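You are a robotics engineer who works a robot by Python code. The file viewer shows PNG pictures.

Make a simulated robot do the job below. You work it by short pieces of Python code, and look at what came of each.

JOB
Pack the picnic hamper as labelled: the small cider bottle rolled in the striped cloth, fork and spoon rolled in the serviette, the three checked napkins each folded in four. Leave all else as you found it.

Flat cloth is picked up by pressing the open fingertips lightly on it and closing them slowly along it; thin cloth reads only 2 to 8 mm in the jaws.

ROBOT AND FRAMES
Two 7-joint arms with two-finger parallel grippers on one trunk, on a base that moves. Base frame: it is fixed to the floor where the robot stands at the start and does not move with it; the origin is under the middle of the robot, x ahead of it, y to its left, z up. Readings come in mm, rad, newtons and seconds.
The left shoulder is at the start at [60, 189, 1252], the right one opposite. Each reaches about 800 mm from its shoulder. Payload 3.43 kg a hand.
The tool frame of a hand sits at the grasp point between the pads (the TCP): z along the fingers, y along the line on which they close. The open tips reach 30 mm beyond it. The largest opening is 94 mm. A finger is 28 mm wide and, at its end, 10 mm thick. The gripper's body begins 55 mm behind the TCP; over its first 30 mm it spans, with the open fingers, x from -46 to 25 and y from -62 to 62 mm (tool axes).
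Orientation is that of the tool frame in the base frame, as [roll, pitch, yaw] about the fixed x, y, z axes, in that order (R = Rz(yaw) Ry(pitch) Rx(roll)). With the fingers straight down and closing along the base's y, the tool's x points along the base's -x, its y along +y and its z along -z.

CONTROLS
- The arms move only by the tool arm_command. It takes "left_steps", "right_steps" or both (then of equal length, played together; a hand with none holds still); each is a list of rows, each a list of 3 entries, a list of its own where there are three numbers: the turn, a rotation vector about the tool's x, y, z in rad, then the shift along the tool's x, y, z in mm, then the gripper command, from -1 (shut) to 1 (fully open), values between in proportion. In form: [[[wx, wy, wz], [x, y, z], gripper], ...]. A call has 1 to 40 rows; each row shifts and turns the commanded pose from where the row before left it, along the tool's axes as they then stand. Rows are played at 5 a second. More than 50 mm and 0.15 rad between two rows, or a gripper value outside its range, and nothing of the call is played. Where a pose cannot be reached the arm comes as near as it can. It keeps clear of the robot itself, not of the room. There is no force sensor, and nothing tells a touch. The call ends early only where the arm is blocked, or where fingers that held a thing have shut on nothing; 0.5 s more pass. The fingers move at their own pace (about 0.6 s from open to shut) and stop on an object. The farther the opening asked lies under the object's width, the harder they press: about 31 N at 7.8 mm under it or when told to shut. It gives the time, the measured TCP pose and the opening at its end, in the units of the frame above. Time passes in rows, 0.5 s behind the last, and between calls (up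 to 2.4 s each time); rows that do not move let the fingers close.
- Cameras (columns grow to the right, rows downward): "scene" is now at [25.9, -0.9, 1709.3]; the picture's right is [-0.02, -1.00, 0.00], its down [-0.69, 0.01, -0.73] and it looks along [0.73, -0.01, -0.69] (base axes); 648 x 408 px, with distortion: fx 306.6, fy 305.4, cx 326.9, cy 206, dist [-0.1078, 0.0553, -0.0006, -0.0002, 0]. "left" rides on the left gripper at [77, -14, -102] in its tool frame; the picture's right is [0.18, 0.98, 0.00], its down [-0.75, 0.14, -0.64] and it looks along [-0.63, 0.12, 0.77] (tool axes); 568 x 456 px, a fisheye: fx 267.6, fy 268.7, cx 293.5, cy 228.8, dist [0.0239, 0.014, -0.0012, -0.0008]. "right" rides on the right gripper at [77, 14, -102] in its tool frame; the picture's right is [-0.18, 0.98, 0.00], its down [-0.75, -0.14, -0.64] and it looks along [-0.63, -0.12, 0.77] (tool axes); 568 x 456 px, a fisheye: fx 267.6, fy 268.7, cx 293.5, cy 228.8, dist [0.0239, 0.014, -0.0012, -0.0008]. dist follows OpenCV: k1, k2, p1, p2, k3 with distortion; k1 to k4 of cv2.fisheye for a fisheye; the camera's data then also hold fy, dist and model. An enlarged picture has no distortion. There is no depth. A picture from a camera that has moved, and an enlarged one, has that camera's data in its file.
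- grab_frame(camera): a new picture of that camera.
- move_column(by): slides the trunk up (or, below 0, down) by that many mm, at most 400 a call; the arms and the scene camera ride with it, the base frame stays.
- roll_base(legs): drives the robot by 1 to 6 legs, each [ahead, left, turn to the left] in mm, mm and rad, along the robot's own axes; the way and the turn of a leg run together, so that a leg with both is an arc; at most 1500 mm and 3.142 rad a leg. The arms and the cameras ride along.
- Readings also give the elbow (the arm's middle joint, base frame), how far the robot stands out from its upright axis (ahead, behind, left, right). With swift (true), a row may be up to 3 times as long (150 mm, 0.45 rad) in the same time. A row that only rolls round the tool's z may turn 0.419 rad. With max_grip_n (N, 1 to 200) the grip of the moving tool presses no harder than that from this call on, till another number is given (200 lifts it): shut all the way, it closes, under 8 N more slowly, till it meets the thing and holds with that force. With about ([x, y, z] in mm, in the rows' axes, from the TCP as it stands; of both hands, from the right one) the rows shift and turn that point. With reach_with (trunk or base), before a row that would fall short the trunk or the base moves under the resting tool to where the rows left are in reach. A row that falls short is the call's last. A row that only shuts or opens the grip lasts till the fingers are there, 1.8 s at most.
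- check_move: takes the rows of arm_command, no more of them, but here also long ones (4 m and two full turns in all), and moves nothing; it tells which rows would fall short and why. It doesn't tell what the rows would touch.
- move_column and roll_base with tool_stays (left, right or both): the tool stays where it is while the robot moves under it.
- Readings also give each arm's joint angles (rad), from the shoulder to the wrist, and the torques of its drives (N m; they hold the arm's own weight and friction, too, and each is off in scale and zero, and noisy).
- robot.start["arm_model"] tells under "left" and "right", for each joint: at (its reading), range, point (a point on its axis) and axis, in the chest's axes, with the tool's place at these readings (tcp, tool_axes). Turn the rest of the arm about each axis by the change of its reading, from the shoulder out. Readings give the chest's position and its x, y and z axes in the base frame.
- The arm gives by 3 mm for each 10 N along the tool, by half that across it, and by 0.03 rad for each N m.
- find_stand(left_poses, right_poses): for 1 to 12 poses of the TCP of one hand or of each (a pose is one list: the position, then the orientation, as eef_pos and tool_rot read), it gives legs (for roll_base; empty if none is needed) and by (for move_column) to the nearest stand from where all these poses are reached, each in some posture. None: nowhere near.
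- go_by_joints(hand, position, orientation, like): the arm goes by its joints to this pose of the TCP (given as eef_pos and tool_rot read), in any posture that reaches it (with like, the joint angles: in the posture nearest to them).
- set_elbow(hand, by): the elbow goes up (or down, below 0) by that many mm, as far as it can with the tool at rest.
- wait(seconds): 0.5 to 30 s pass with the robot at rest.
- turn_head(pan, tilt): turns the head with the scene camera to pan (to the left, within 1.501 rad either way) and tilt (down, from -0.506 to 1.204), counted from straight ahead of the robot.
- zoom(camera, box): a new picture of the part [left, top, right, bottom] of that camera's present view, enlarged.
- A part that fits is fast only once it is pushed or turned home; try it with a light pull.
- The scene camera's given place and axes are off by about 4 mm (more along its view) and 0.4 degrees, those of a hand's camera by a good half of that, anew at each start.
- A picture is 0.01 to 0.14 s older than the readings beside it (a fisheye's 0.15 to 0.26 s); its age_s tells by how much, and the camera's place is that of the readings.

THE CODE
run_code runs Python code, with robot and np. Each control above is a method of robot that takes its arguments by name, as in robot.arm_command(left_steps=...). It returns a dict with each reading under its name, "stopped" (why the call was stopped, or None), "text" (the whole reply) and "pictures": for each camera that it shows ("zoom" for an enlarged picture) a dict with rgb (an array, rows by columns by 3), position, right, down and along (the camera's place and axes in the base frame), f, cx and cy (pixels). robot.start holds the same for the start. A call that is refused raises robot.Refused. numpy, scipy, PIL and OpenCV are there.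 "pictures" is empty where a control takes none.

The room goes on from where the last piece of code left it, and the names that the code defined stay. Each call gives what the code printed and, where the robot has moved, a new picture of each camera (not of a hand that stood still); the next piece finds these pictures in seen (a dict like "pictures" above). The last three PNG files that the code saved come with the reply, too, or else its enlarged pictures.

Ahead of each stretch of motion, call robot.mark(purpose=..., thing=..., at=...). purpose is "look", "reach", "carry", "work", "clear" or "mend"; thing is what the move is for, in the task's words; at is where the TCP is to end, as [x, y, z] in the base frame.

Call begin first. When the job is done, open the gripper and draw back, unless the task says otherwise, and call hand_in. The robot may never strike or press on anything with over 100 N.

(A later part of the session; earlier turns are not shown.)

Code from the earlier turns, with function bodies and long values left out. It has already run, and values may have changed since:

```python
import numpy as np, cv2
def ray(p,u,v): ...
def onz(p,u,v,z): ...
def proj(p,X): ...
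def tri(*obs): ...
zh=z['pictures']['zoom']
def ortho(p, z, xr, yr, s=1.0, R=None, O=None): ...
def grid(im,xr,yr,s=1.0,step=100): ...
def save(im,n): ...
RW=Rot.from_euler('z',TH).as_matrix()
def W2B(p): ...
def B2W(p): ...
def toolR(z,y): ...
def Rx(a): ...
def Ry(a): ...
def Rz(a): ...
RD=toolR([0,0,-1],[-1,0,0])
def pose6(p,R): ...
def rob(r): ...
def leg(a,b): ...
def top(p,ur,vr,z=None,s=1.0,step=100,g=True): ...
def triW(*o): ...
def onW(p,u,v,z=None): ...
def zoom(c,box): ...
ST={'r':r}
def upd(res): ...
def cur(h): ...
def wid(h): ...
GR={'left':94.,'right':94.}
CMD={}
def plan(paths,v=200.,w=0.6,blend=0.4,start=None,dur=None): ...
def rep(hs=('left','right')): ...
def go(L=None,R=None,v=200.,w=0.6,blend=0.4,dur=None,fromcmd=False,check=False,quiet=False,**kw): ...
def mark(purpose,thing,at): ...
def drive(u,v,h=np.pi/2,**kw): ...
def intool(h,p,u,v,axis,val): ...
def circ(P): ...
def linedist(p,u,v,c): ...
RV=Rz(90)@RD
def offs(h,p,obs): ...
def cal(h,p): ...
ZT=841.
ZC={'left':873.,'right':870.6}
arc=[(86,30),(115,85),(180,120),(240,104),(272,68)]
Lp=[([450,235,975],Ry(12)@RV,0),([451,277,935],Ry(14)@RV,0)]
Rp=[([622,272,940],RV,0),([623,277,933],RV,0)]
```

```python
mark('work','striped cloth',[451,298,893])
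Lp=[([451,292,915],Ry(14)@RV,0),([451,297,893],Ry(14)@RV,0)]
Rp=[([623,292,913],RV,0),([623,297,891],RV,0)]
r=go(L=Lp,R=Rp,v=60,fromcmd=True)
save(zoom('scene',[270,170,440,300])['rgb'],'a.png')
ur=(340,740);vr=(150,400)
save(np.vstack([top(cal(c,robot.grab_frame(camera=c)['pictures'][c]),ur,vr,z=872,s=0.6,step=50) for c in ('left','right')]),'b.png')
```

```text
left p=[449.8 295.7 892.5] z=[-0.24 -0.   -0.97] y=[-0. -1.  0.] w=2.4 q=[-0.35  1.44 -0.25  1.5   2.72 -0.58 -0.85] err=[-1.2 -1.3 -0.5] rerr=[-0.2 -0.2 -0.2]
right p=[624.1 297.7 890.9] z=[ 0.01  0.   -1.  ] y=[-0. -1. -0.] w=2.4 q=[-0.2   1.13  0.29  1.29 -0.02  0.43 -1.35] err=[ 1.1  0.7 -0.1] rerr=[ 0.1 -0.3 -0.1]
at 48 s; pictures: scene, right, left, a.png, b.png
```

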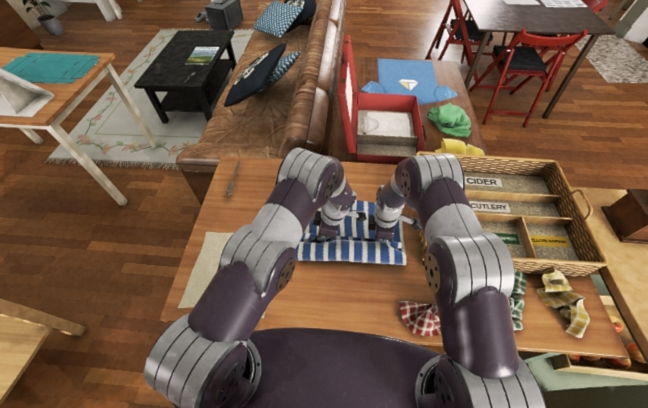

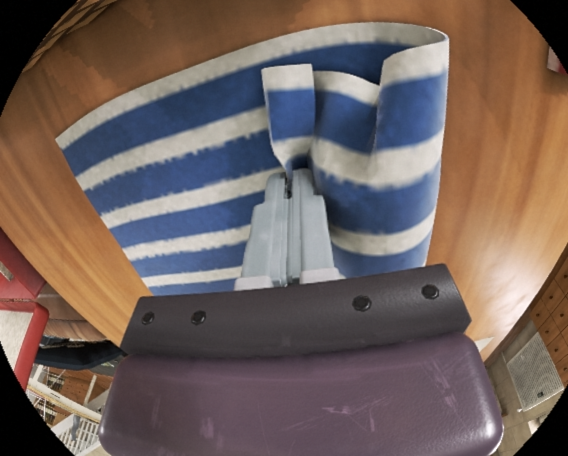

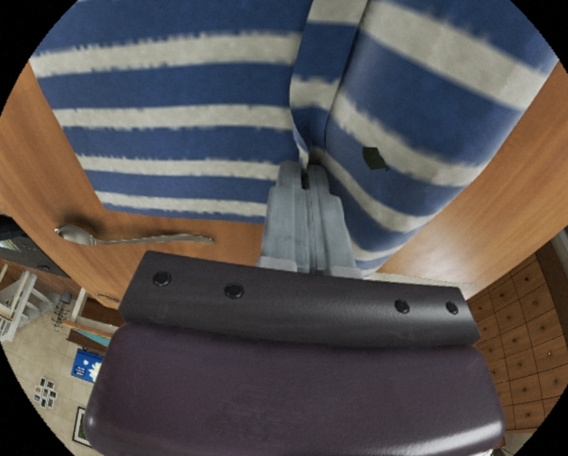

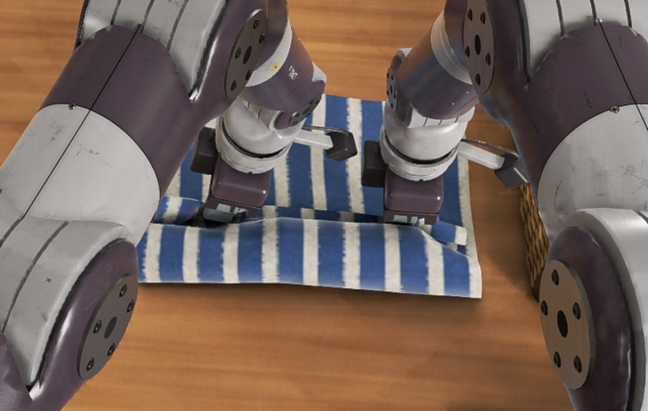

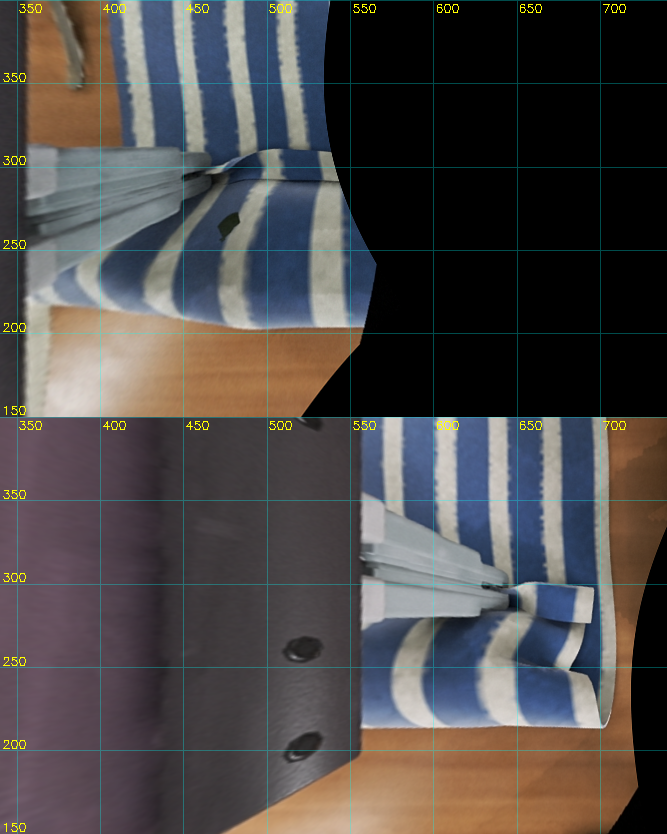

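```python
mark('clear','striped cloth',[430,290,990])
Lp=[([451,305,890],Ry(14)@RV,22),([451,312,930],Ry(14)@RV,26),([420,290,1010],Rz(-15)@Ry(14)@RV,40)]
Rp=[([623,305,888],RV,22),([623,312,930],RV,26),([600,270,985],Rz(-35)@RV,50)]
r=go(L=Lp,R=Rp,v=120,dur=[0.6,0,0],fromcmd=True)
save(zoom('scene',[270,170,440,300])['rgb'],'a.png')
```

```text
left p=[ 419.   288.6 1010. ] z=[-0.23  0.06 -0.97] y=[-0.26 -0.97  0.  ] w=40.7 q=[-0.3   1.07 -0.24  1.81  2.67 -0.56 -1.12] err=[-1.  -1.4  0. ] rerr=[-0.1 -0.1 -0. ]
right p=[600.2 270.5 984.4] z=[ 0.01  0.   -1.  ] y=[-0.58 -0.82 -0.  ] w=49.1 q=[-0.27  0.82  0.32  1.53 -0.01  0.47 -0.68] err=[ 0.2  0.5 -0.6] rerr=[ 0.1 -0.3 -0.1]
at 51 s; pictures: scene, right, left, a.png
```

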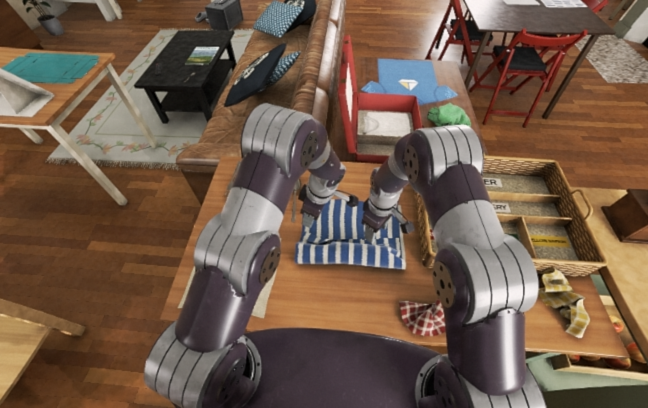

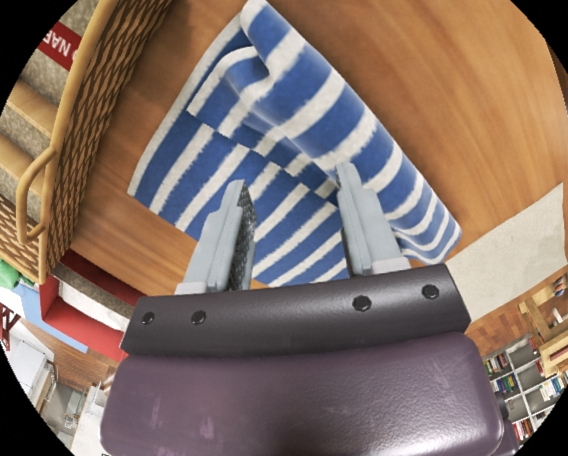

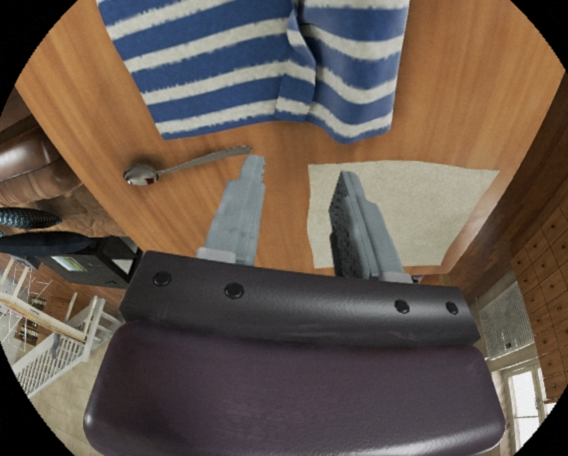

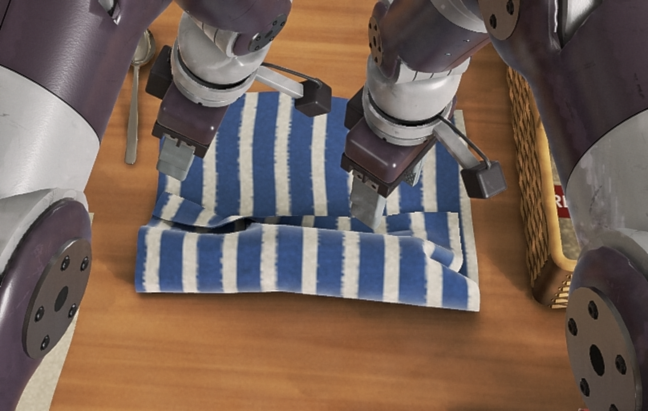

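```python
mark('clear','striped cloth',[290,260,1020])
ps=pose6([290,260,1020],Rz(20)@RD)
r=upd(robot.go_by_joints(hand='left',position=ps[:3],orientation=ps[3:],like=[0.1,0.8,0.2,1.6,0.0,0.5,0.3])); CMD['left']=cur('left'); rep()
ur=(340,740);vr=(150,480)
Z=zoom('scene',[270,170,440,300])
save(np.vstack([top(Z,ur,vr,z=874,s=0.7,step=50),top(cal('right',robot.grab_frame(camera='right')['pictures']['right']),ur,vr,z=874,s=0.7,step=50)]),'b.png')
```

```text
left p=[ 289.9  260.5 1019.6] z=[ 0.   -0.01 -1.  ] y=[-0.94 -0.34  0.  ] w=40.7 q=[ 0.11  0.94 -0.2   1.97 -0.    0.44  0.24] err=[0. 0. 0.] rerr=[0. 0. 0.]
right p=[599.5 270.  984.3] z=[ 0.01  0.   -1.  ] y=[-0.57 -0.82 -0.01] w=49.1 q=[-0.27  0.81  0.32  1.53 -0.01  0.48 -0.68] err=[-0.5  0.  -0.7] rerr=[ 0.1 -0.4 -0.1]
at 55 s; pictures: scene, left, b.png
```

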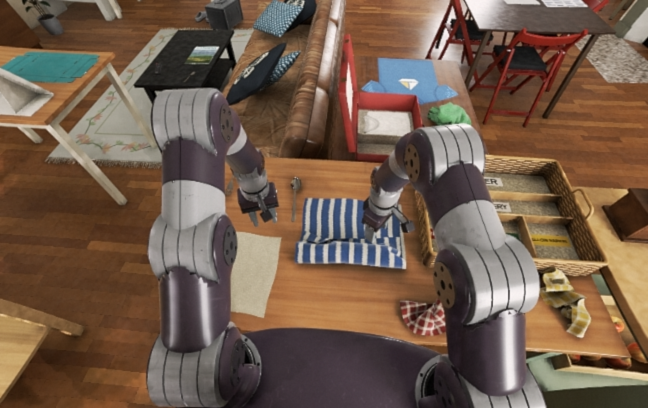

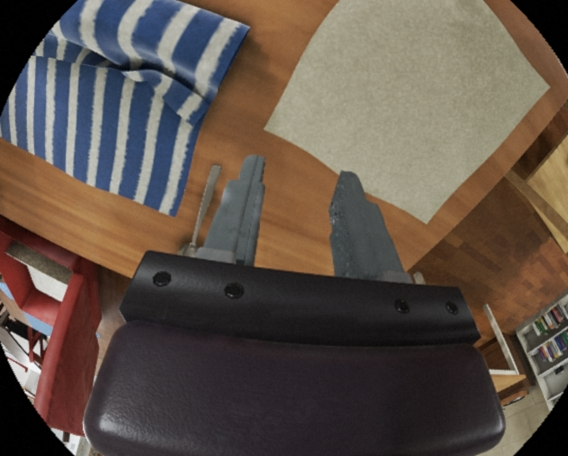

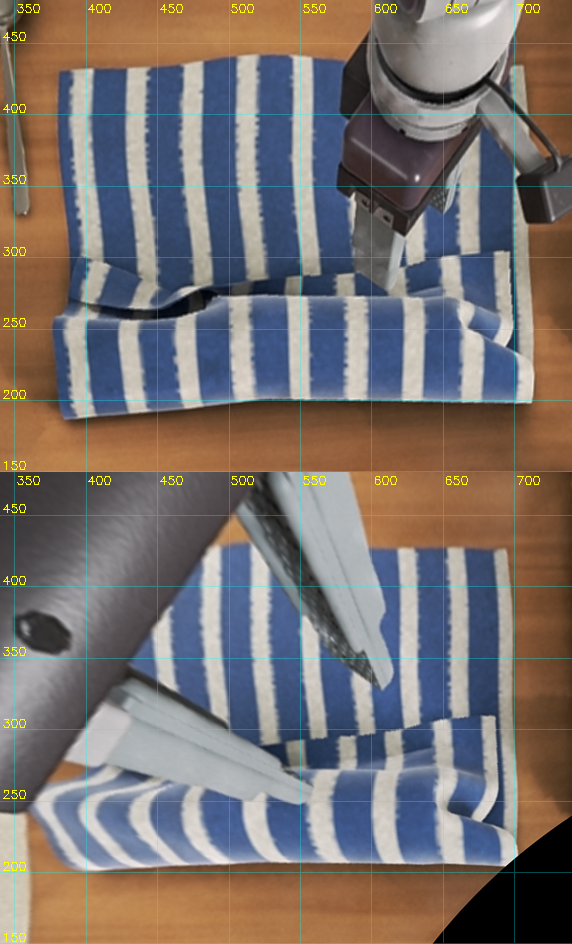

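```python
def stroke(c0,zc,Rr,th0,th1,tau,press,u,n=14,face=26.):
    # fingertip rolling on a cylinder without slip; returns TCP waypoints
    Rt=Rx(tau)@RD; zt=Rt[:,2]; fw=-Rt[:,0]
    th0,th1,ta=np.radians([th0,th1,-tau]); tot=(th1-th0)+face/Rr; pts=[]
    for ph in np.linspace(0,tot,n):
        a=ta-th0
        if ph<a: th=th0+ph; s=face/2
        elif ph<a+face/Rr: th=ta; s=face/2-(ph-a)*Rr
        else: th=ta+ph-a-face/Rr; s=-face/2
        c=np.array([u,c0+Rr*ph,zc]); cp=c+(Rr-press)*np.array([0,np.sin(th),np.cos(th)])
        pts.append(cp-s*fw-30*zt)
    return pts,Rt,Rr*tot
pts,Rt,adv=stroke(238,872,33,-38,38,20,2.0,570)
print(np.array(pts).round(1),adv)
mark('reach','cider bottle in striped cloth',pts[0])
pre=pts[0]+np.array([0,-8,20])
r=go(R=[(pre,Rt,66),(pts[0],Rt,66)],v=[150,30],w=0.65,fromcmd=True)
```

```text
[[570.  196.4 920.2]
 [570.  206.  922.9]
 [570.  216.  925. ]
 [570.  226.4 926.8]
 [570.  236.8 928.7]
 [570.  247.2 930.5]
 [570.  257.6 932.3]
 [570.  268.  934.1]
 [570.  278.3 935.3]
 [570.  288.7 935.6]
 [570.  299.  935.2]
 [570.  309.3 933.9]
 [570.  319.2 931.8]
 [570.  328.8 929.1]] 69.77285764001779
right p=[570.8 196.  919.3] z=[ 0.01  0.35 -0.94] y=[-1.    0.01 -0.01] w=66.0 q=[-0.49  0.17  1.66  0.92 -1.18  0.18  1.64] err=[ 0.8 -0.5 -0.9] rerr=[ 0.4 -0.5 -0.3]
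at 59 s; pictures: scene, right
```

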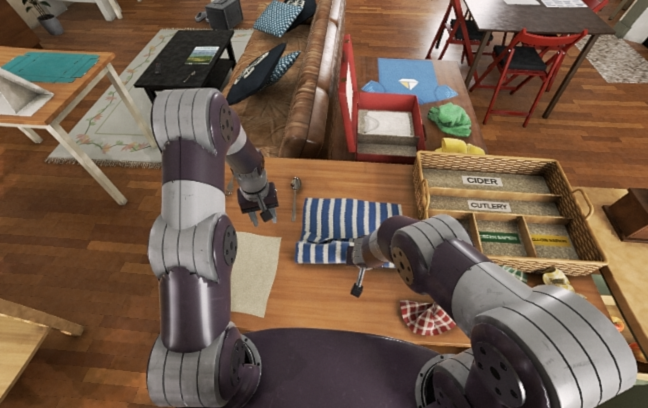

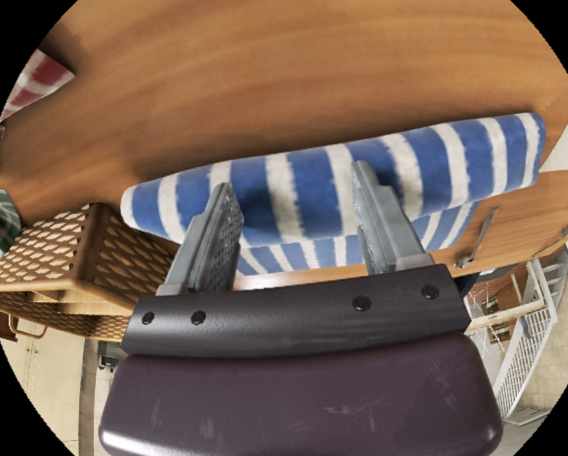

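```python
HZ2=zoom('scene',[405,140,625,290])
pts,Rt,adv=stroke(238,871,33,-38,38,20,3.0,570)
mark('work','cider bottle in striped cloth',pts[-1])
t0=np.array(ST['r']['right_joint torques'])
r=go(R=[(p,Rt,66) for p in pts[:9]],v=70,fromcmd=True,blend=0.2)
print(np.array(ST['r']['right_joint torques'])-t0)
save(zoom('scene',[270,170,440,300])['rgb'],'a.png');save(HZ2['rgb'],'b.png')
```

```text
right p=[570.5 278.2 934.6] z=[ 0.01  0.34 -0.94] y=[-1.    0.   -0.01] w=66.0 q=[-0.39  0.57  1.02  1.15 -1.08  0.15  1.44] err=[ 0.5 -0.2  1.3] rerr=[ 0.1 -0.3 -0.2]
[-0.27 -1.81  0.81  0.58 -0.02 -0.01  0.01]
at 61 s; pictures: scene, right, a.png, b.png
```

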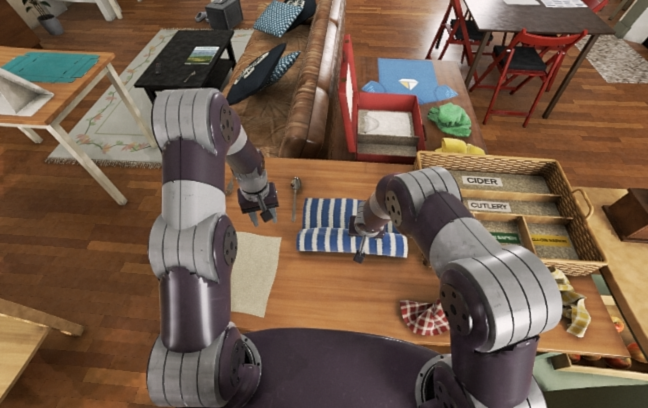

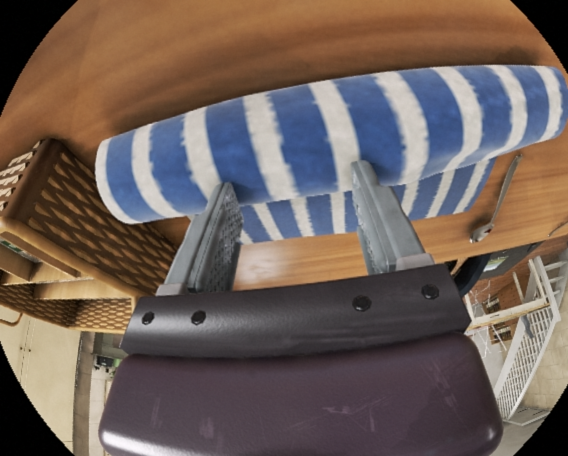

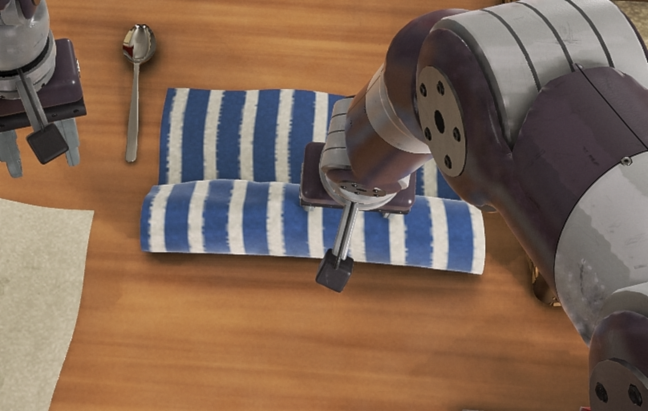

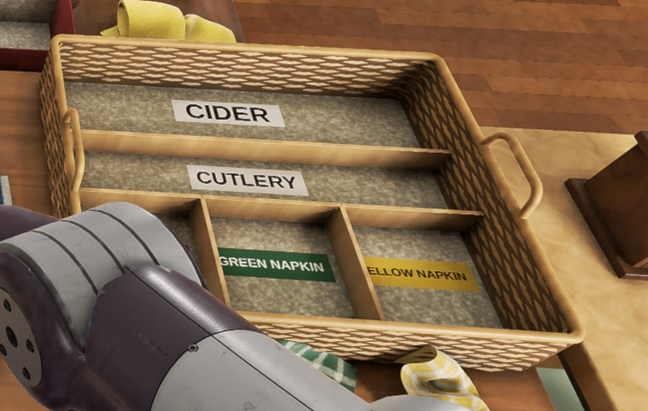

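```python
c1=238+adv
pts2,_,adv2=stroke(c1,872,34,-38,38,20,3.0,570)
wp=[(p,Rt,66) for p in pts[9:]]+[(pts[-1]+[0,0,22],Rt,66),(pts2[0]+[0,10,30],Rt,66)]
r=go(R=wp,v=[70]*5+[100,130],fromcmd=True,blend=0.2)
def rollview(ur=(340,740),vr=(200,560),z=874):
    Z=zoom('scene',[270,150,440,285])
    save(np.hstack([top(Z,ur,vr,z=z,s=0.7,step=50),top(cal('right',robot.grab_frame(camera='right')['pictures']['right']),ur,vr,z=z,s=0.7,step=50)]),'b.png')
rollview(); print(c1)
```

```text
right p=[571.  276.3 949.3] z=[ 0.01  0.35 -0.94] y=[-1.    0.   -0.01] w=66.0 q=[-0.39  0.52  1.02  1.2  -1.07  0.16  1.43] err=[ 1.   0.1 -0.9] rerr=[ 0.4 -0.4 -0.2]
307.7728576400178
at 63 s; pictures: scene, right, b.png
```

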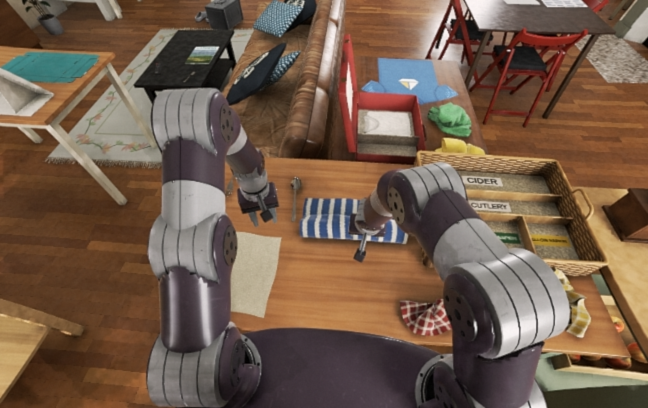

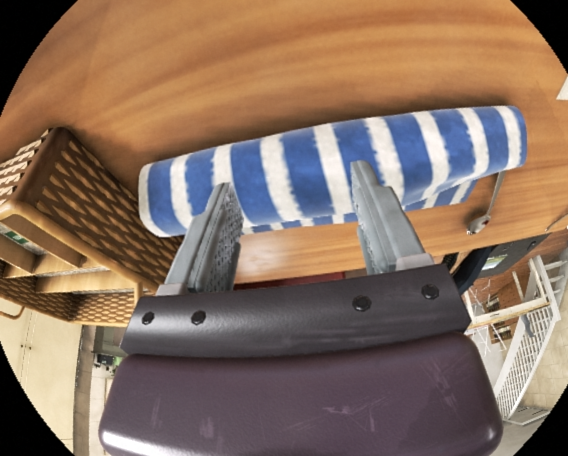

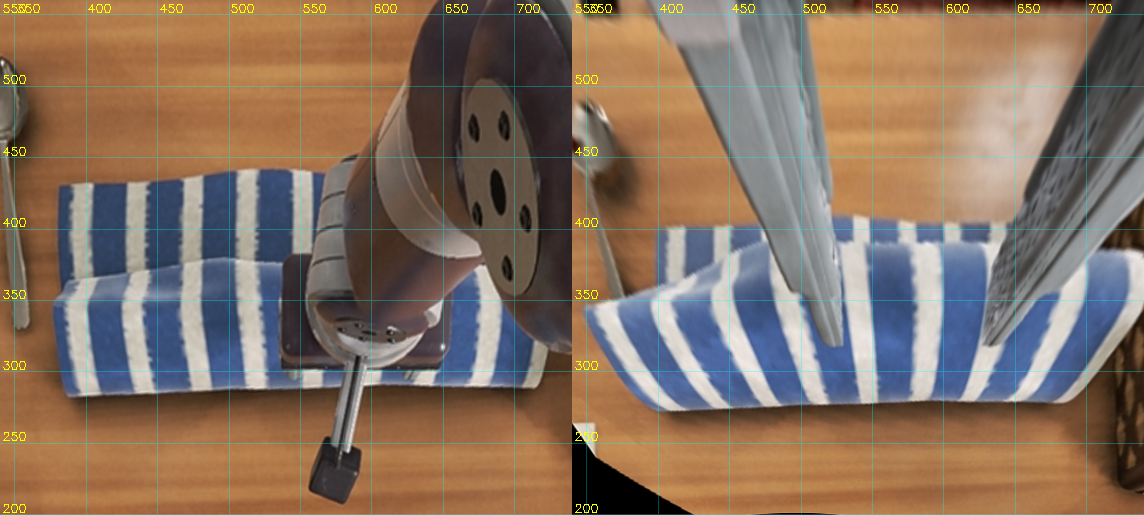

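```python
def dostroke(c,zc,Rr,press,tau=20,u=570,th=(-38,36),nxt=True):
    pts,Rt,adv=stroke(c,zc,Rr,th[0],th[1],tau,press,u)
    mark('work','cider bottle in striped cloth',pts[-1])
    wp=[(pts[0]+[0,-5,12],Rt,66)]+[(p,Rt,66) for p in pts]+[(pts[-1]+[0,0,22],Rt,66)]
    v=[100,45]+[70]*(len(pts)-1)+[100]
    if nxt: wp.append((pts[0]+[0,adv+18,32],Rt,66)); v.append(130)
    go(R=wp,v=v,fromcmd=True,blend=0.2,check=True)
    return go(R=wp,v=v,fromcmd=True,blend=0.2)
r=dostroke(324,873,35,3.5)
rollview(vr=(250,600))
```

```text
16 rows; every row is in reach
right p=[571.  371.8 953.3] z=[ 0.01  0.35 -0.94] y=[-1.    0.   -0.01] w=66.0 q=[-0.31  1.03  0.21  1.35 -0.49  0.24  0.77] err=[ 1.   0.5 -0.3] rerr=[ 0.2 -0.3 -0.2]
at 67 s; pictures: scene, right, b.png
```

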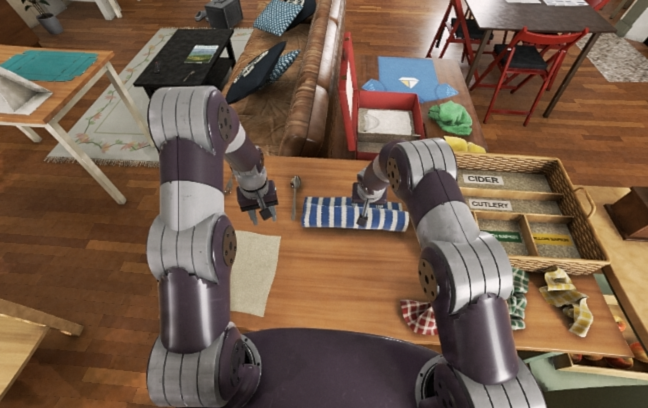

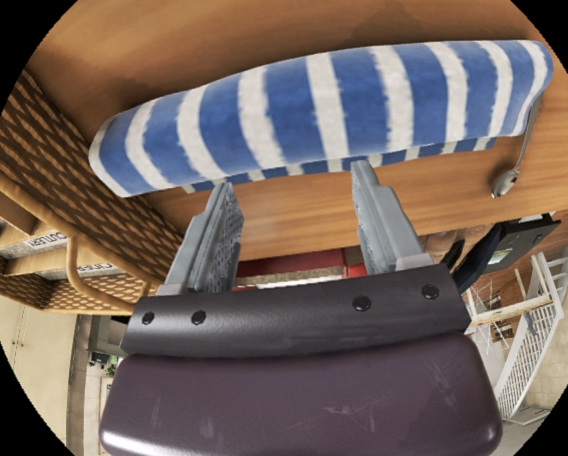

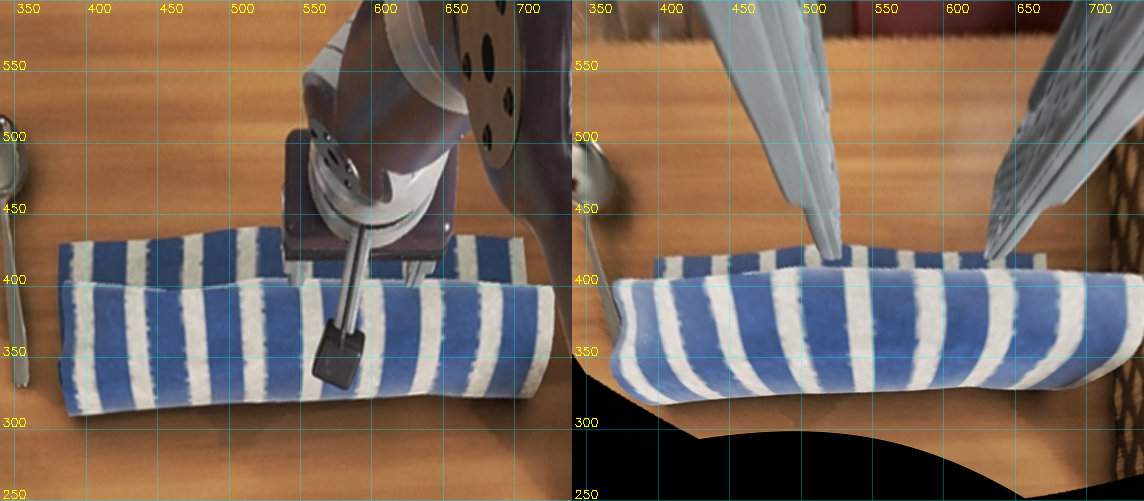

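```python
def tang(p,v1,v2,z=874):
    o=B2W(p['position']);a1=np.arctan2(v1-o[1],o[2]-z);a2=np.arctan2(v2-o[1],o[2]-z);a=(a1+a2)/2;k=np.sin((a2-a1)/2)/np.cos(a)
    R_=k*(o[2]-ZT)/(1+k);return round(o[1]+(o[2]-ZT-R_)*np.tan(a),1),round(R_,1)
r=dostroke(363,874,35.5,3.5,tau=24,th=(-38,42))
rollview(vr=(300,650))
```

```text
19 rows; every row is in reach
right p=[570.8 413.6 953.3] z=[ 0.01  0.41 -0.91] y=[-1.    0.   -0.01] w=66.0 q=[-0.3   1.13  0.11  1.26 -0.5   0.26  0.75] err=[ 0.8  0.8 -0. ] rerr=[ 0.2 -0.3 -0.1]
at 71 s; pictures: scene, right, b.png
```

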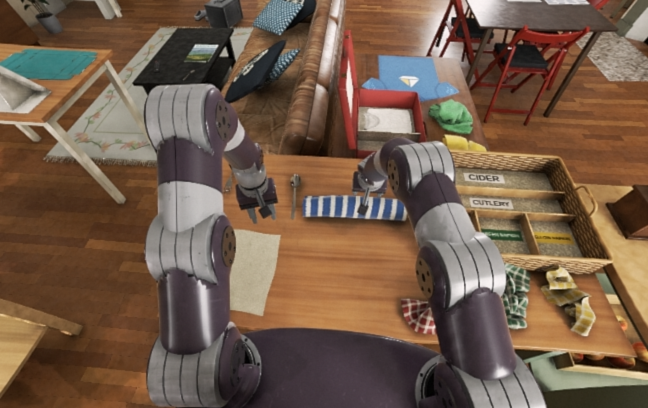

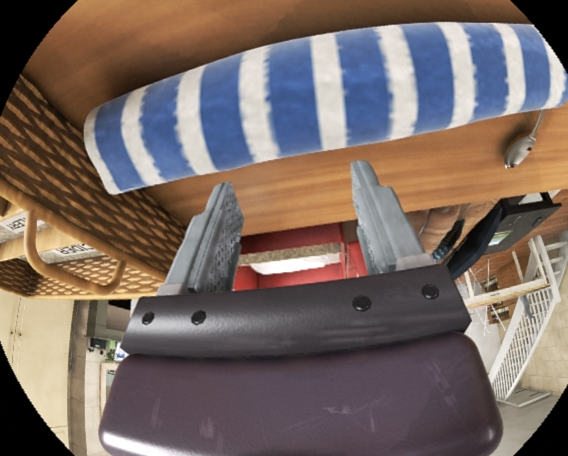

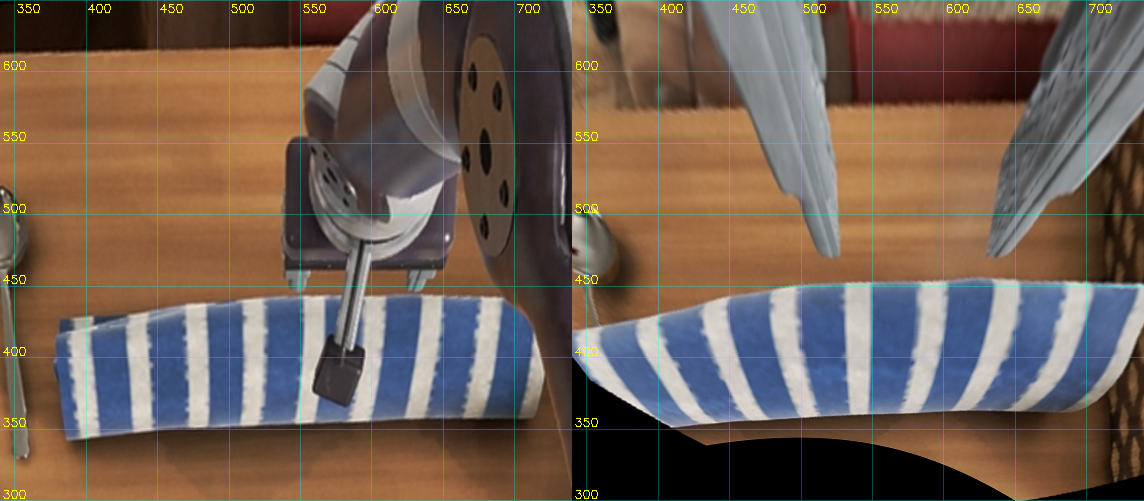

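```python
pc=cal('right',seen['right']); print(tang(pc,361,453))
pts,Rt,adv=stroke(399,874,35.5,-42,22,24,3.5,570); print(adv)
mark('work','cider bottle in striped cloth',pts[-1])
wp=[(pts[0]+[0,-5,14],Rt,66)]+[(p,Rt,66) for p in pts]+[(pts[-1]+[0,10,7],Rt,66),(pts[-1]+[0,12,30],Rt,66)]
v=[100,45]+[65]*(len(pts)-1)+[22,80]
go(R=wp,v=v,fromcmd=True,blend=0.2,check=True)
r=go(R=wp,v=v,fromcmd=True,blend=0.2)
rollview(vr=(300,650))
```

```text
(np.float64(398.5), np.float64(34.9))
65.65388060531117
20 rows; every row is in reach
right p=[571.1 488.6 966.2] z=[ 0.    0.41 -0.91] y=[-1.  0. -0.] w=66.0 q=[-0.26  1.47 -0.13  0.8  -0.19  0.6   0.39] err=[ 1.1  0.3 -0.2] rerr=[ 0.1 -0.2 -0.1]
at 76 s; pictures: scene, right, b.png
```

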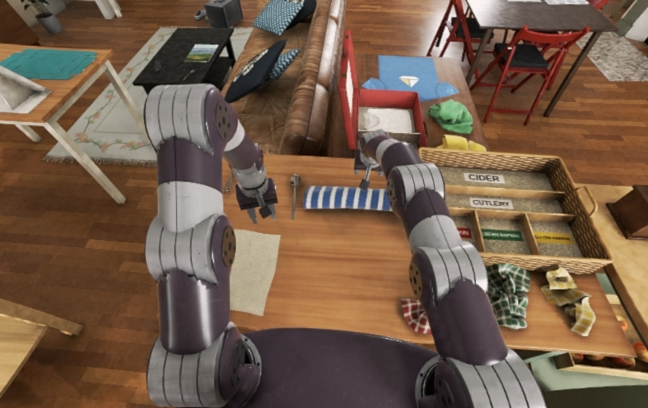

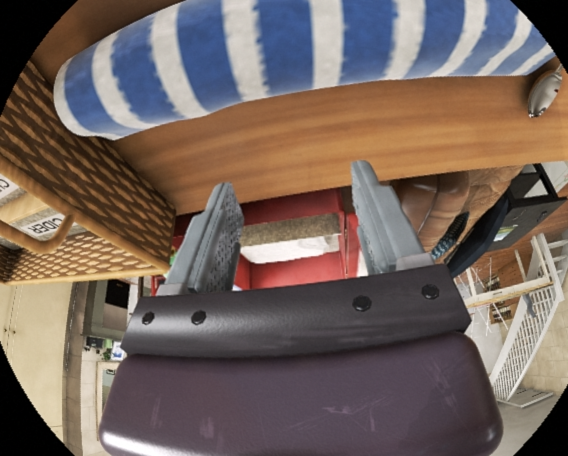

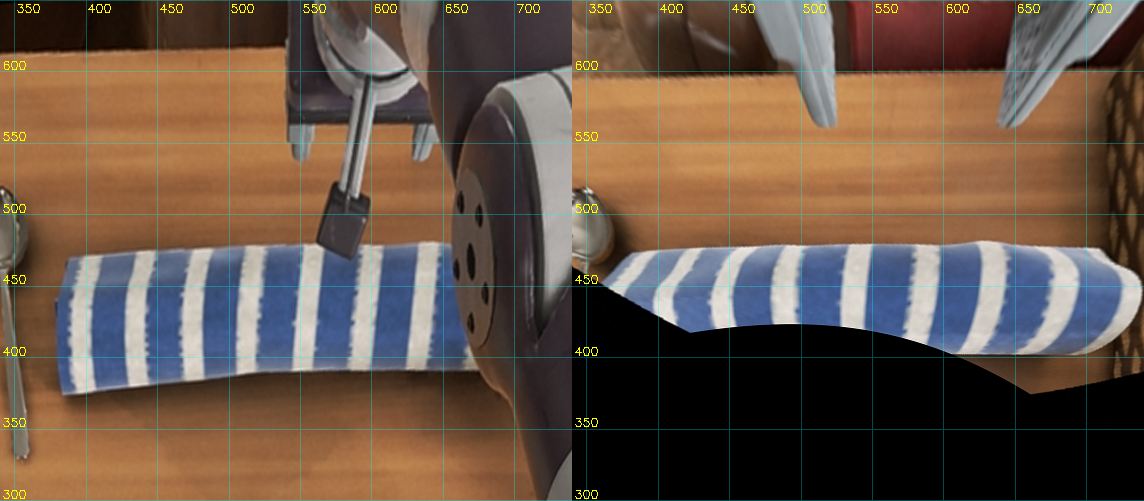

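```python
for n,a,b in [('rim uMin vMax',(50,236),(58,38)),('rim uMax vMax',(175,80),(436,56)),('rim uMax vMin',(444,139),(578,338)),('part1',(247,126),(449,151)),('part2',(310,138),(481,212)),('g/y',(288,188),(342,208)),('r/g',(258,247),(201,198)),('floor far',(166,127),(400,98)),('label cider',(172,186),(284,127)),('label cider2',(148,180),(279,105)),('label cider3',(116,225),(172,99))]:
    print(n,*triW((zh,*a),(HZ2,*b)))
for uv in [(58,38),(436,56),(578,338),(250,316)]: print('rim',onW(HZ2,*uv,z=955))
for uv in [(82,131),(449,151),(82,189),(481,212),(342,208),(201,198)]: print('part',onW(HZ2,*uv,z=915))
for uv in [(66,82),(400,98),(172,99),(284,127)]: print('floor',onW(HZ2,*uv,z=850))
```

```text
rim uMin vMax [775.231 641.812 918.532] [4.6, 4.6]
rim uMax vMax [1276.348  641.23   930.205] [6.5, 6.5]
rim uMax vMin [1283.301  232.651  928.301] [4.2, 4.2]
part1 [1278.379  514.744  882.322] [7.3, 7.3]
part2 [1279.744  416.853  886.123] [7.0, 7.0]
g/y [1111.717  407.793  885.941] [6.0, 6.0]
r/g [939.624 404.946 886.007] [7.2, 7.2]
floor far [1279.075  641.668  845.83 ] [5.6, 5.6]
label cider [1100.058  571.057  846.405] [4.5, 4.5]
label cider2 [1101.953  610.511  846.079] [6.0, 6.0]
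label cider3 [950.672 605.783 849.399] [4.9, 4.9]
rim [765.617 609.651 955.   ]
rim [1258.811  623.631  955.   ]
rim [1261.09   222.442  955.   ]
rim [931.772 215.569 955.   ]
part [795.956 484.073 915.   ]
part [1255.231  495.621  915.   ]
part [786.949 391.692 915.   ]
part [1259.63   403.453  915.   ]
part [1095.436  393.421  915.   ]
part [929.334 392.035 915.   ]
floor [804.722 630.277 850.   ]
floor [1280.739  644.965  850.   ]
floor [953.61  611.543 850.   ]
floor [1101.199  573.593  850.   ]
at 76 s; pictures: none, as the robot has not moved
```

```python
import os,glob
fs=sorted(glob.glob('*')); print(len(fs),fs[:80])
# right camera pose at t=26 s: TCP (690.5,43.5,1009.9), RV
def handcam(h,P,R):
    s=1 if h=='right' else -1
    R=RW@R
    return dict(position=W2B(P)+R@np.array([77,14*s,-102.]),right=R@np.array([-0.18*s,0.98,0]),down=R@np.array([-0.75,-0.14*s,-0.64]),along=R@np.array([-0.63,-0.12*s,0.77]),f=267.6,fy=268.7,cx=293.5,cy=228.8,dist=np.array([0.0239,0.014,-0.0012,-0.0008]),model='fisheye')
pc=handcam('right',[690.5,43.5,1009.9],RV)
for uv in [(405,66),(408,138),(440,68),(340,160),(330,47)]: print(uv,[onW(pc,*uv,z=z).round(0) for z in (150,200,250)])
for uv in [(410,125),(470,215),(535,290),(540,262),(566,200),(500,320),(520,300)]:
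    o,d=ray(pc,*uv);o=B2W(o);d=RW.T@d; print(uv,[(o+d*(uu-o[0])/d[0]).round(0) for uu in (470,525,580)])
print(robot.find_stand(right_poses=[pose6([1040,565,895],Rx(15)@RV),pose6([1040,565,1000],Rx(15)@RV)]))
print(robot.find_stand(right_poses=[pose6([1040,565,895],Rx(28)@RV),pose6([1040,565,1000],Rx(28)@RV)]))
```

```text
6 ['a.png', 'b.png', 'c.png', 'now.json', 'pics', 'printed.txt']
(405, 66) [array([ 632., -338.,  150.]), array([ 639., -319.,  200.]), array([ 646., -300.,  250.])]
(408, 138) [array([ 352., -346.,  150.]), array([ 373., -327.,  200.]), array([ 395., -307.,  250.])]
(440, 68) [array([ 622., -477.,  150.]), array([ 629., -451.,  200.]), array([ 637., -425.,  250.])]
(340, 160) [array([292., -65., 150.]), array([317., -60., 200.]), array([341., -55., 250.])]
(330, 47) [array([720., -82., 150.]), array([722., -76., 200.]), array([725., -70., 250.])]
(410, 125) [array([ 470., -286.,  322.]), array([ 525., -227.,  468.]), array([ 580., -169.,  614.])]
(470, 215) [array([ 470., -232.,  779.]), array([ 525., -184.,  841.]), array([ 580., -136.,  902.])]
(535, 290) [array([ 470., -257.,  956.]), array([ 525., -204.,  985.]), array([ 580., -151., 1013.])]
(540, 262) [array([ 470., -300.,  912.]), array([ 525., -239.,  949.]), array([ 580., -178.,  986.])]
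(566, 200) [array([ 470., -497.,  781.]), array([ 525., -400.,  842.]), array([ 580., -302.,  903.])]
(500, 320) [array([ 470., -177.,  983.]), array([ 525., -139., 1007.]), array([ 580., -101., 1031.])]
(520, 300) [array([ 470., -223.,  964.]), array([ 525., -176.,  991.]), array([ 580., -130., 1018.])]
{'stopped': None, 'text': 'legs: [[225.0, -225.0, 0.0]]\nby: 0.0', 'legs': [[225.0, -225.0, 0.0]], 'by': 0.0, 'pictures': {}}
{'stopped': None, 'text': 'legs: [[225.0, -150.0, 0.0]]\nby: 0.0', 'legs': [[225.0, -150.0, 0.0]], 'by': 0.0, 'pictures': {}}
at 76 s; pictures: scene
```

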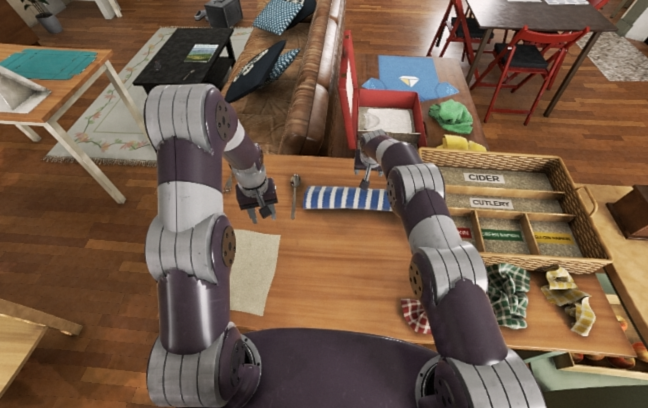

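```python
pts,Rt,adv=stroke(438,874,35.5,-42,22,20,3.5,570)
mark('reach','cider bottle in striped cloth',pts[0])
r=go(R=[(pts[0]+[0,5,36],Rt,66)],v=150,fromcmd=True)
r=drive(525,-62,tool_stays='right'); rep()
CMD['right']=cur('right');CMD['left']=cur('left')
rollview(vr=(300,650))
```

```text
right p=[571.2 398.8 956.7] z=[ 0.01  0.34 -0.94] y=[-1.   -0.   -0.01] w=66.0 q=[-0.3   1.12  0.07  1.31 -0.34  0.32  0.6 ] err=[ 1.2 -0.3 -0.8] rerr=[ 0.1 -0.4  0. ]
robot [521.595 -65.427   1.565]
left p=[ 289.3  402.3 1020.4] z=[-0. -0. -1.] y=[-0.94 -0.35  0.  ] w=40.7 q=[ 0.11  0.9  -0.22  1.98  0.    0.48  0.24]
right p=[571.  397.4 957.3] z=[ 0.01  0.34 -0.94] y=[-1.    0.01 -0.01] w=66.0 q=[-0.41  0.38  1.05  1.32 -1.13  0.16  1.52]
at 81 s; pictures: scene, right, left, b.png
```

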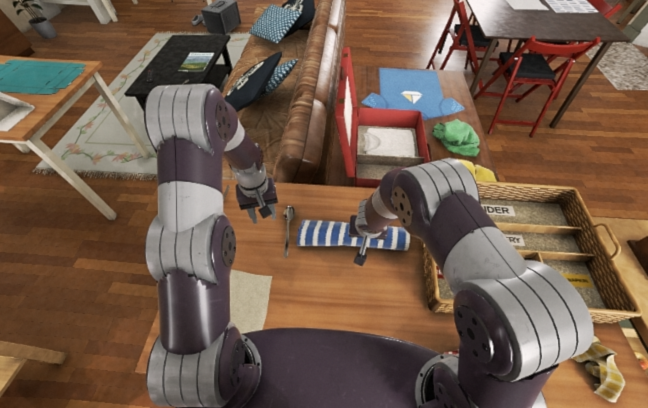

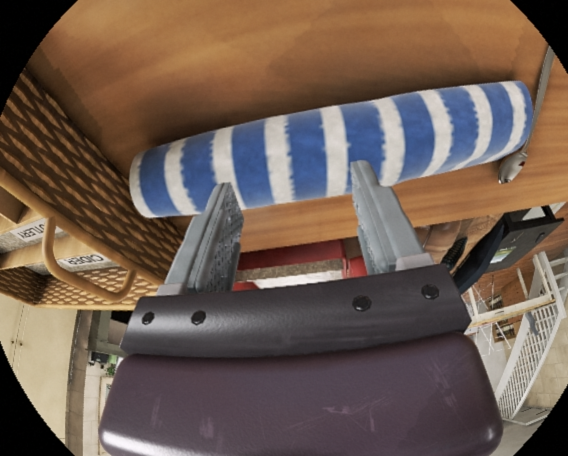

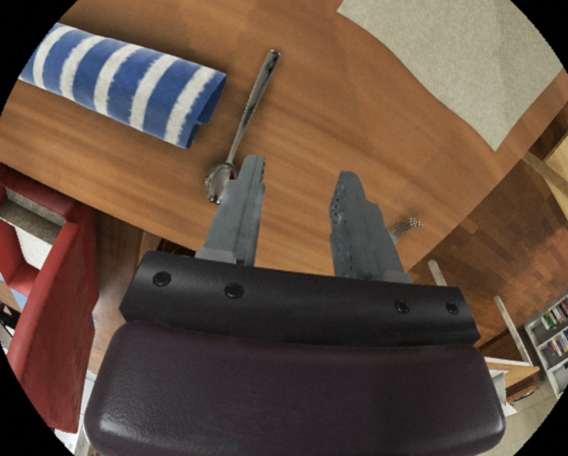

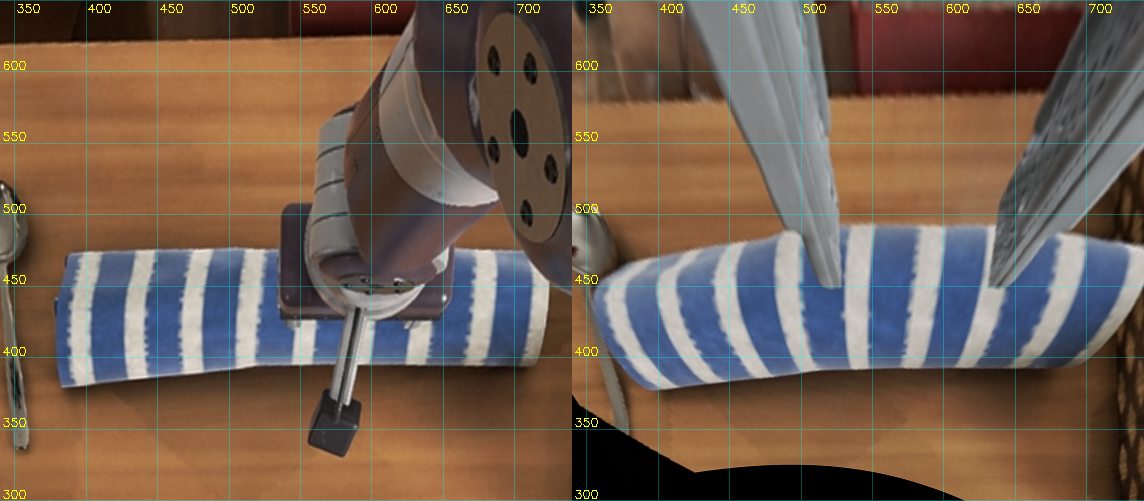

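```python
pts,Rt,adv=stroke(433,874,35.5,-42,25,20,3.5,570)
mark('work','cider bottle in striped cloth',pts[-1])
RGr=Rx(12)@RV
wp=[(pts[0]+[0,-3,14],Rt,66)]+[(p,Rt,66) for p in pts]+[(pts[-1]+[0,10,7],Rt,66),(pts[-1]+[0,8,32],Rt,66),([565,470,985],RGr,94)]
v=[100,45]+[65]*(len(pts)-1)+[22,80,150]
go(R=wp,v=v,fromcmd=True,blend=0.2,check=True)
r=go(R=wp,v=v,fromcmd=True,blend=0.2,w=0.68)
rollview(vr=(300,650))
```

```text
32 rows; every row is in reach
right p=[565.6 470.4 985.4] z=[ 0.    0.21 -0.98] y=[-0.   -0.98 -0.21] w=93.1 q=[-0.33  0.96  0.04  1.59 -0.2   0.35 -1.06] err=[0.6 0.4 0.4] rerr=[-0.1  0.  -0.1]
at 87 s; pictures: scene, right, b.png
```

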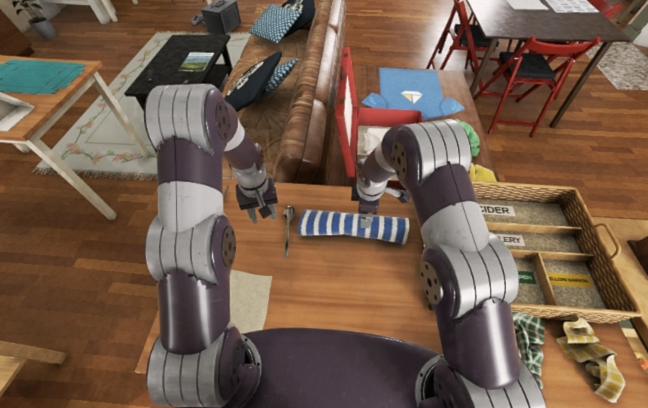

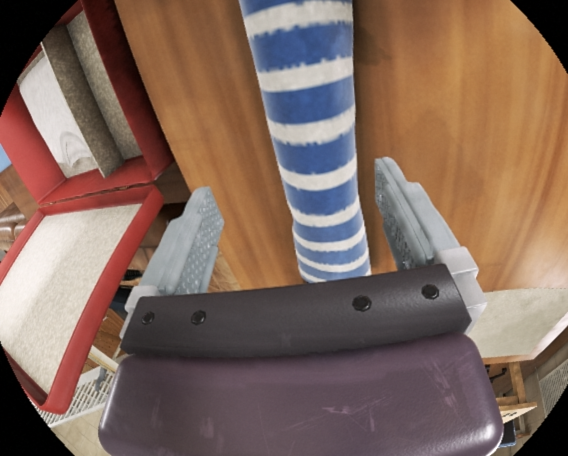

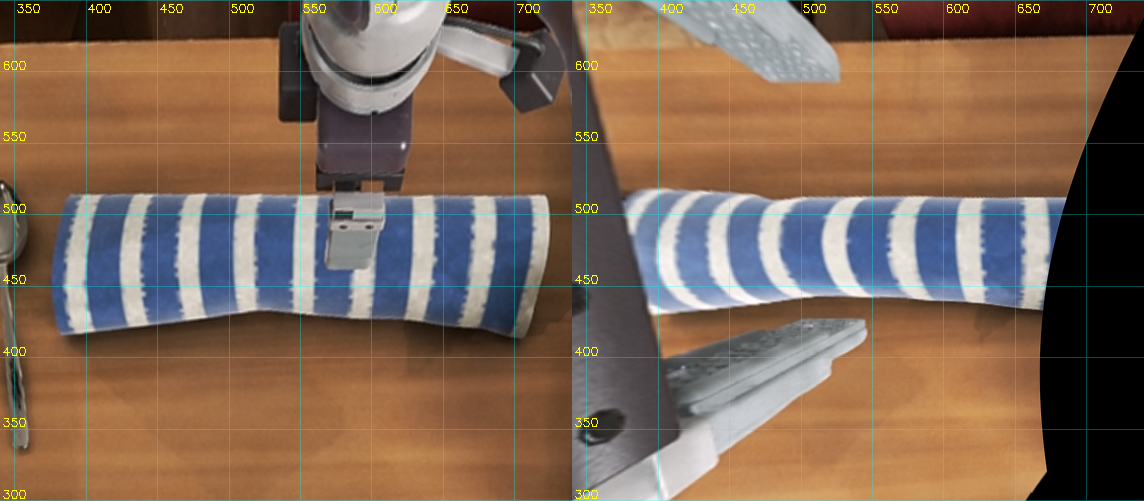

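```python
mark('reach','cider bottle in striped cloth',[558,472,885])
r=go(R=[([560,461,945],RGr,94),([558,471,885],RGr,94)],v=[120,90],fromcmd=True)
r=upd(robot.arm_command(right_steps=[[[0,0,0],[0,0,0],-1]],max_grip_n=30)); GR['right']=0
rep(['right'])
```

```text
right p=[557.8 470.9 885.2] z=[ 0.    0.21 -0.98] y=[-0.   -0.98 -0.21] w=93.1 q=[-0.35  1.2   0.1   1.4  -0.29  0.25 -0.94] err=[-0.2 -0.1  0.2] rerr=[-0.1  0.  -0.1]
right p=[558.  471.9 886. ] z=[-0.    0.21 -0.98] y=[-0.   -0.98 -0.21] w=65.1 q=[-0.34  1.2   0.1   1.41 -0.3   0.24 -0.94] err=[0.  0.9 1. ] rerr=[ 0.2  0.1 -0.2]
at 90 s; pictures: scene, right
```

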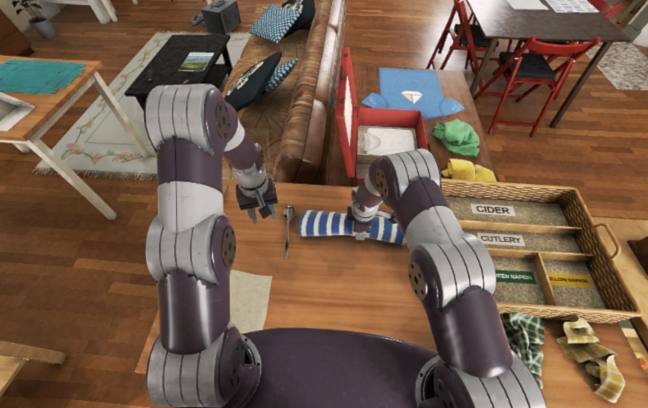

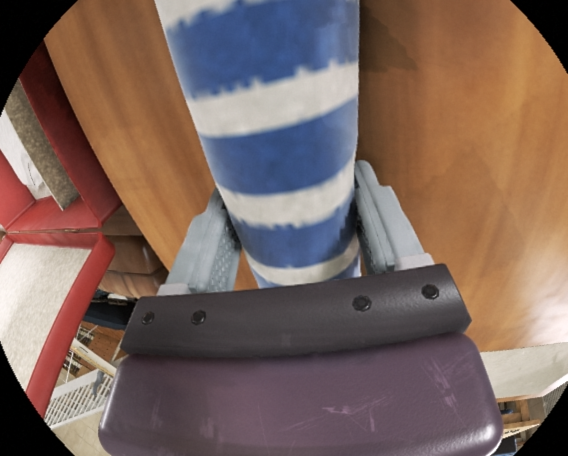

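```python
mark('carry','cider bottle in striped cloth',[1040,570,892])
wp=[([558,471,930],RGr,0),([570,490,1040],RGr,0),([680,545,1065],Rx(14)@RV,0)]
go(R=wp,check=True,fromcmd=True)
r=go(R=wp,v=[90,160,160],fromcmd=True)
save(zoom('scene',[290,130,500,290])['rgb'],'a.png')
```

```text
10 rows; every row is in reach
right p=[ 681.5  545.7 1064.3] z=[ 0.    0.24 -0.97] y=[-0.   -0.97 -0.24] w=65.1 q=[-0.06  0.92 -0.03  1.41 -0.03  0.59 -1.48] err=[ 1.5  0.7 -0.7] rerr=[-0.1  0.  -0.2]
at 94 s; pictures: scene, right, a.png
```

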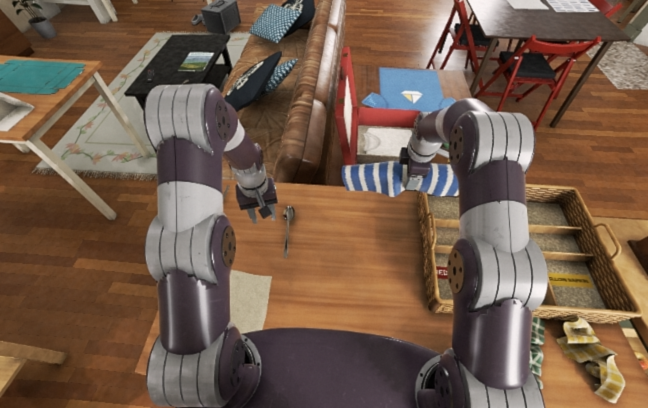

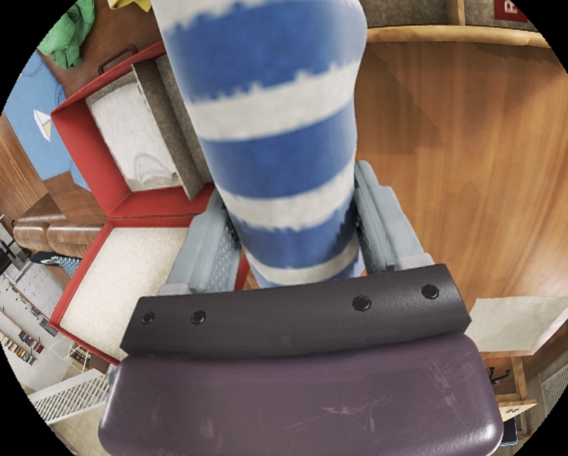

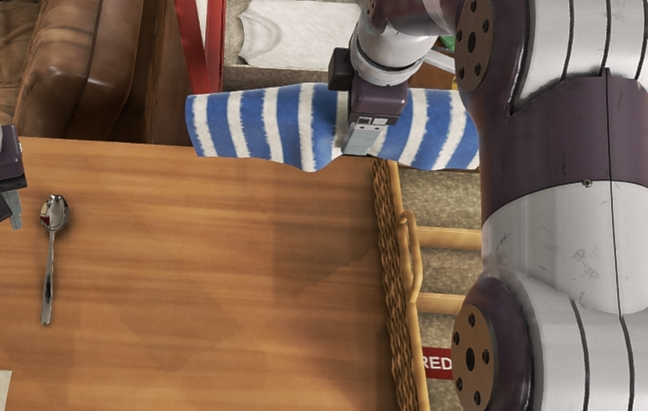

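```python
r=drive(878,-62); rep()
ur=(740,1320);vr=(200,700)
Z=zoom('scene',[230,130,470,330])
save(np.hstack([top(Z,ur,vr,z=888,s=1,step=50),top(cal('right',robot.grab_frame(camera='right')['pictures']['right']),ur,vr,z=888,s=1,step=50)]),'b.png');save(Z['rgb'],'a.png')
```

```text
robot [870.131 -58.024   1.577]
left p=[ 632.8  406.9 1019.4] z=[ 0. -0. -1.] y=[-0.94 -0.35  0.  ] w=40.7 q=[ 0.11  0.9  -0.22  1.98 -0.    0.48  0.24]
right p=[1022.8  551.  1064.8] z=[ 0.    0.24 -0.97] y=[ 0.   -0.97 -0.24] w=65.1 q=[-0.07  0.92 -0.03  1.41 -0.03  0.59 -1.48]
at 96 s; pictures: scene, right, left, b.png, a.png
```

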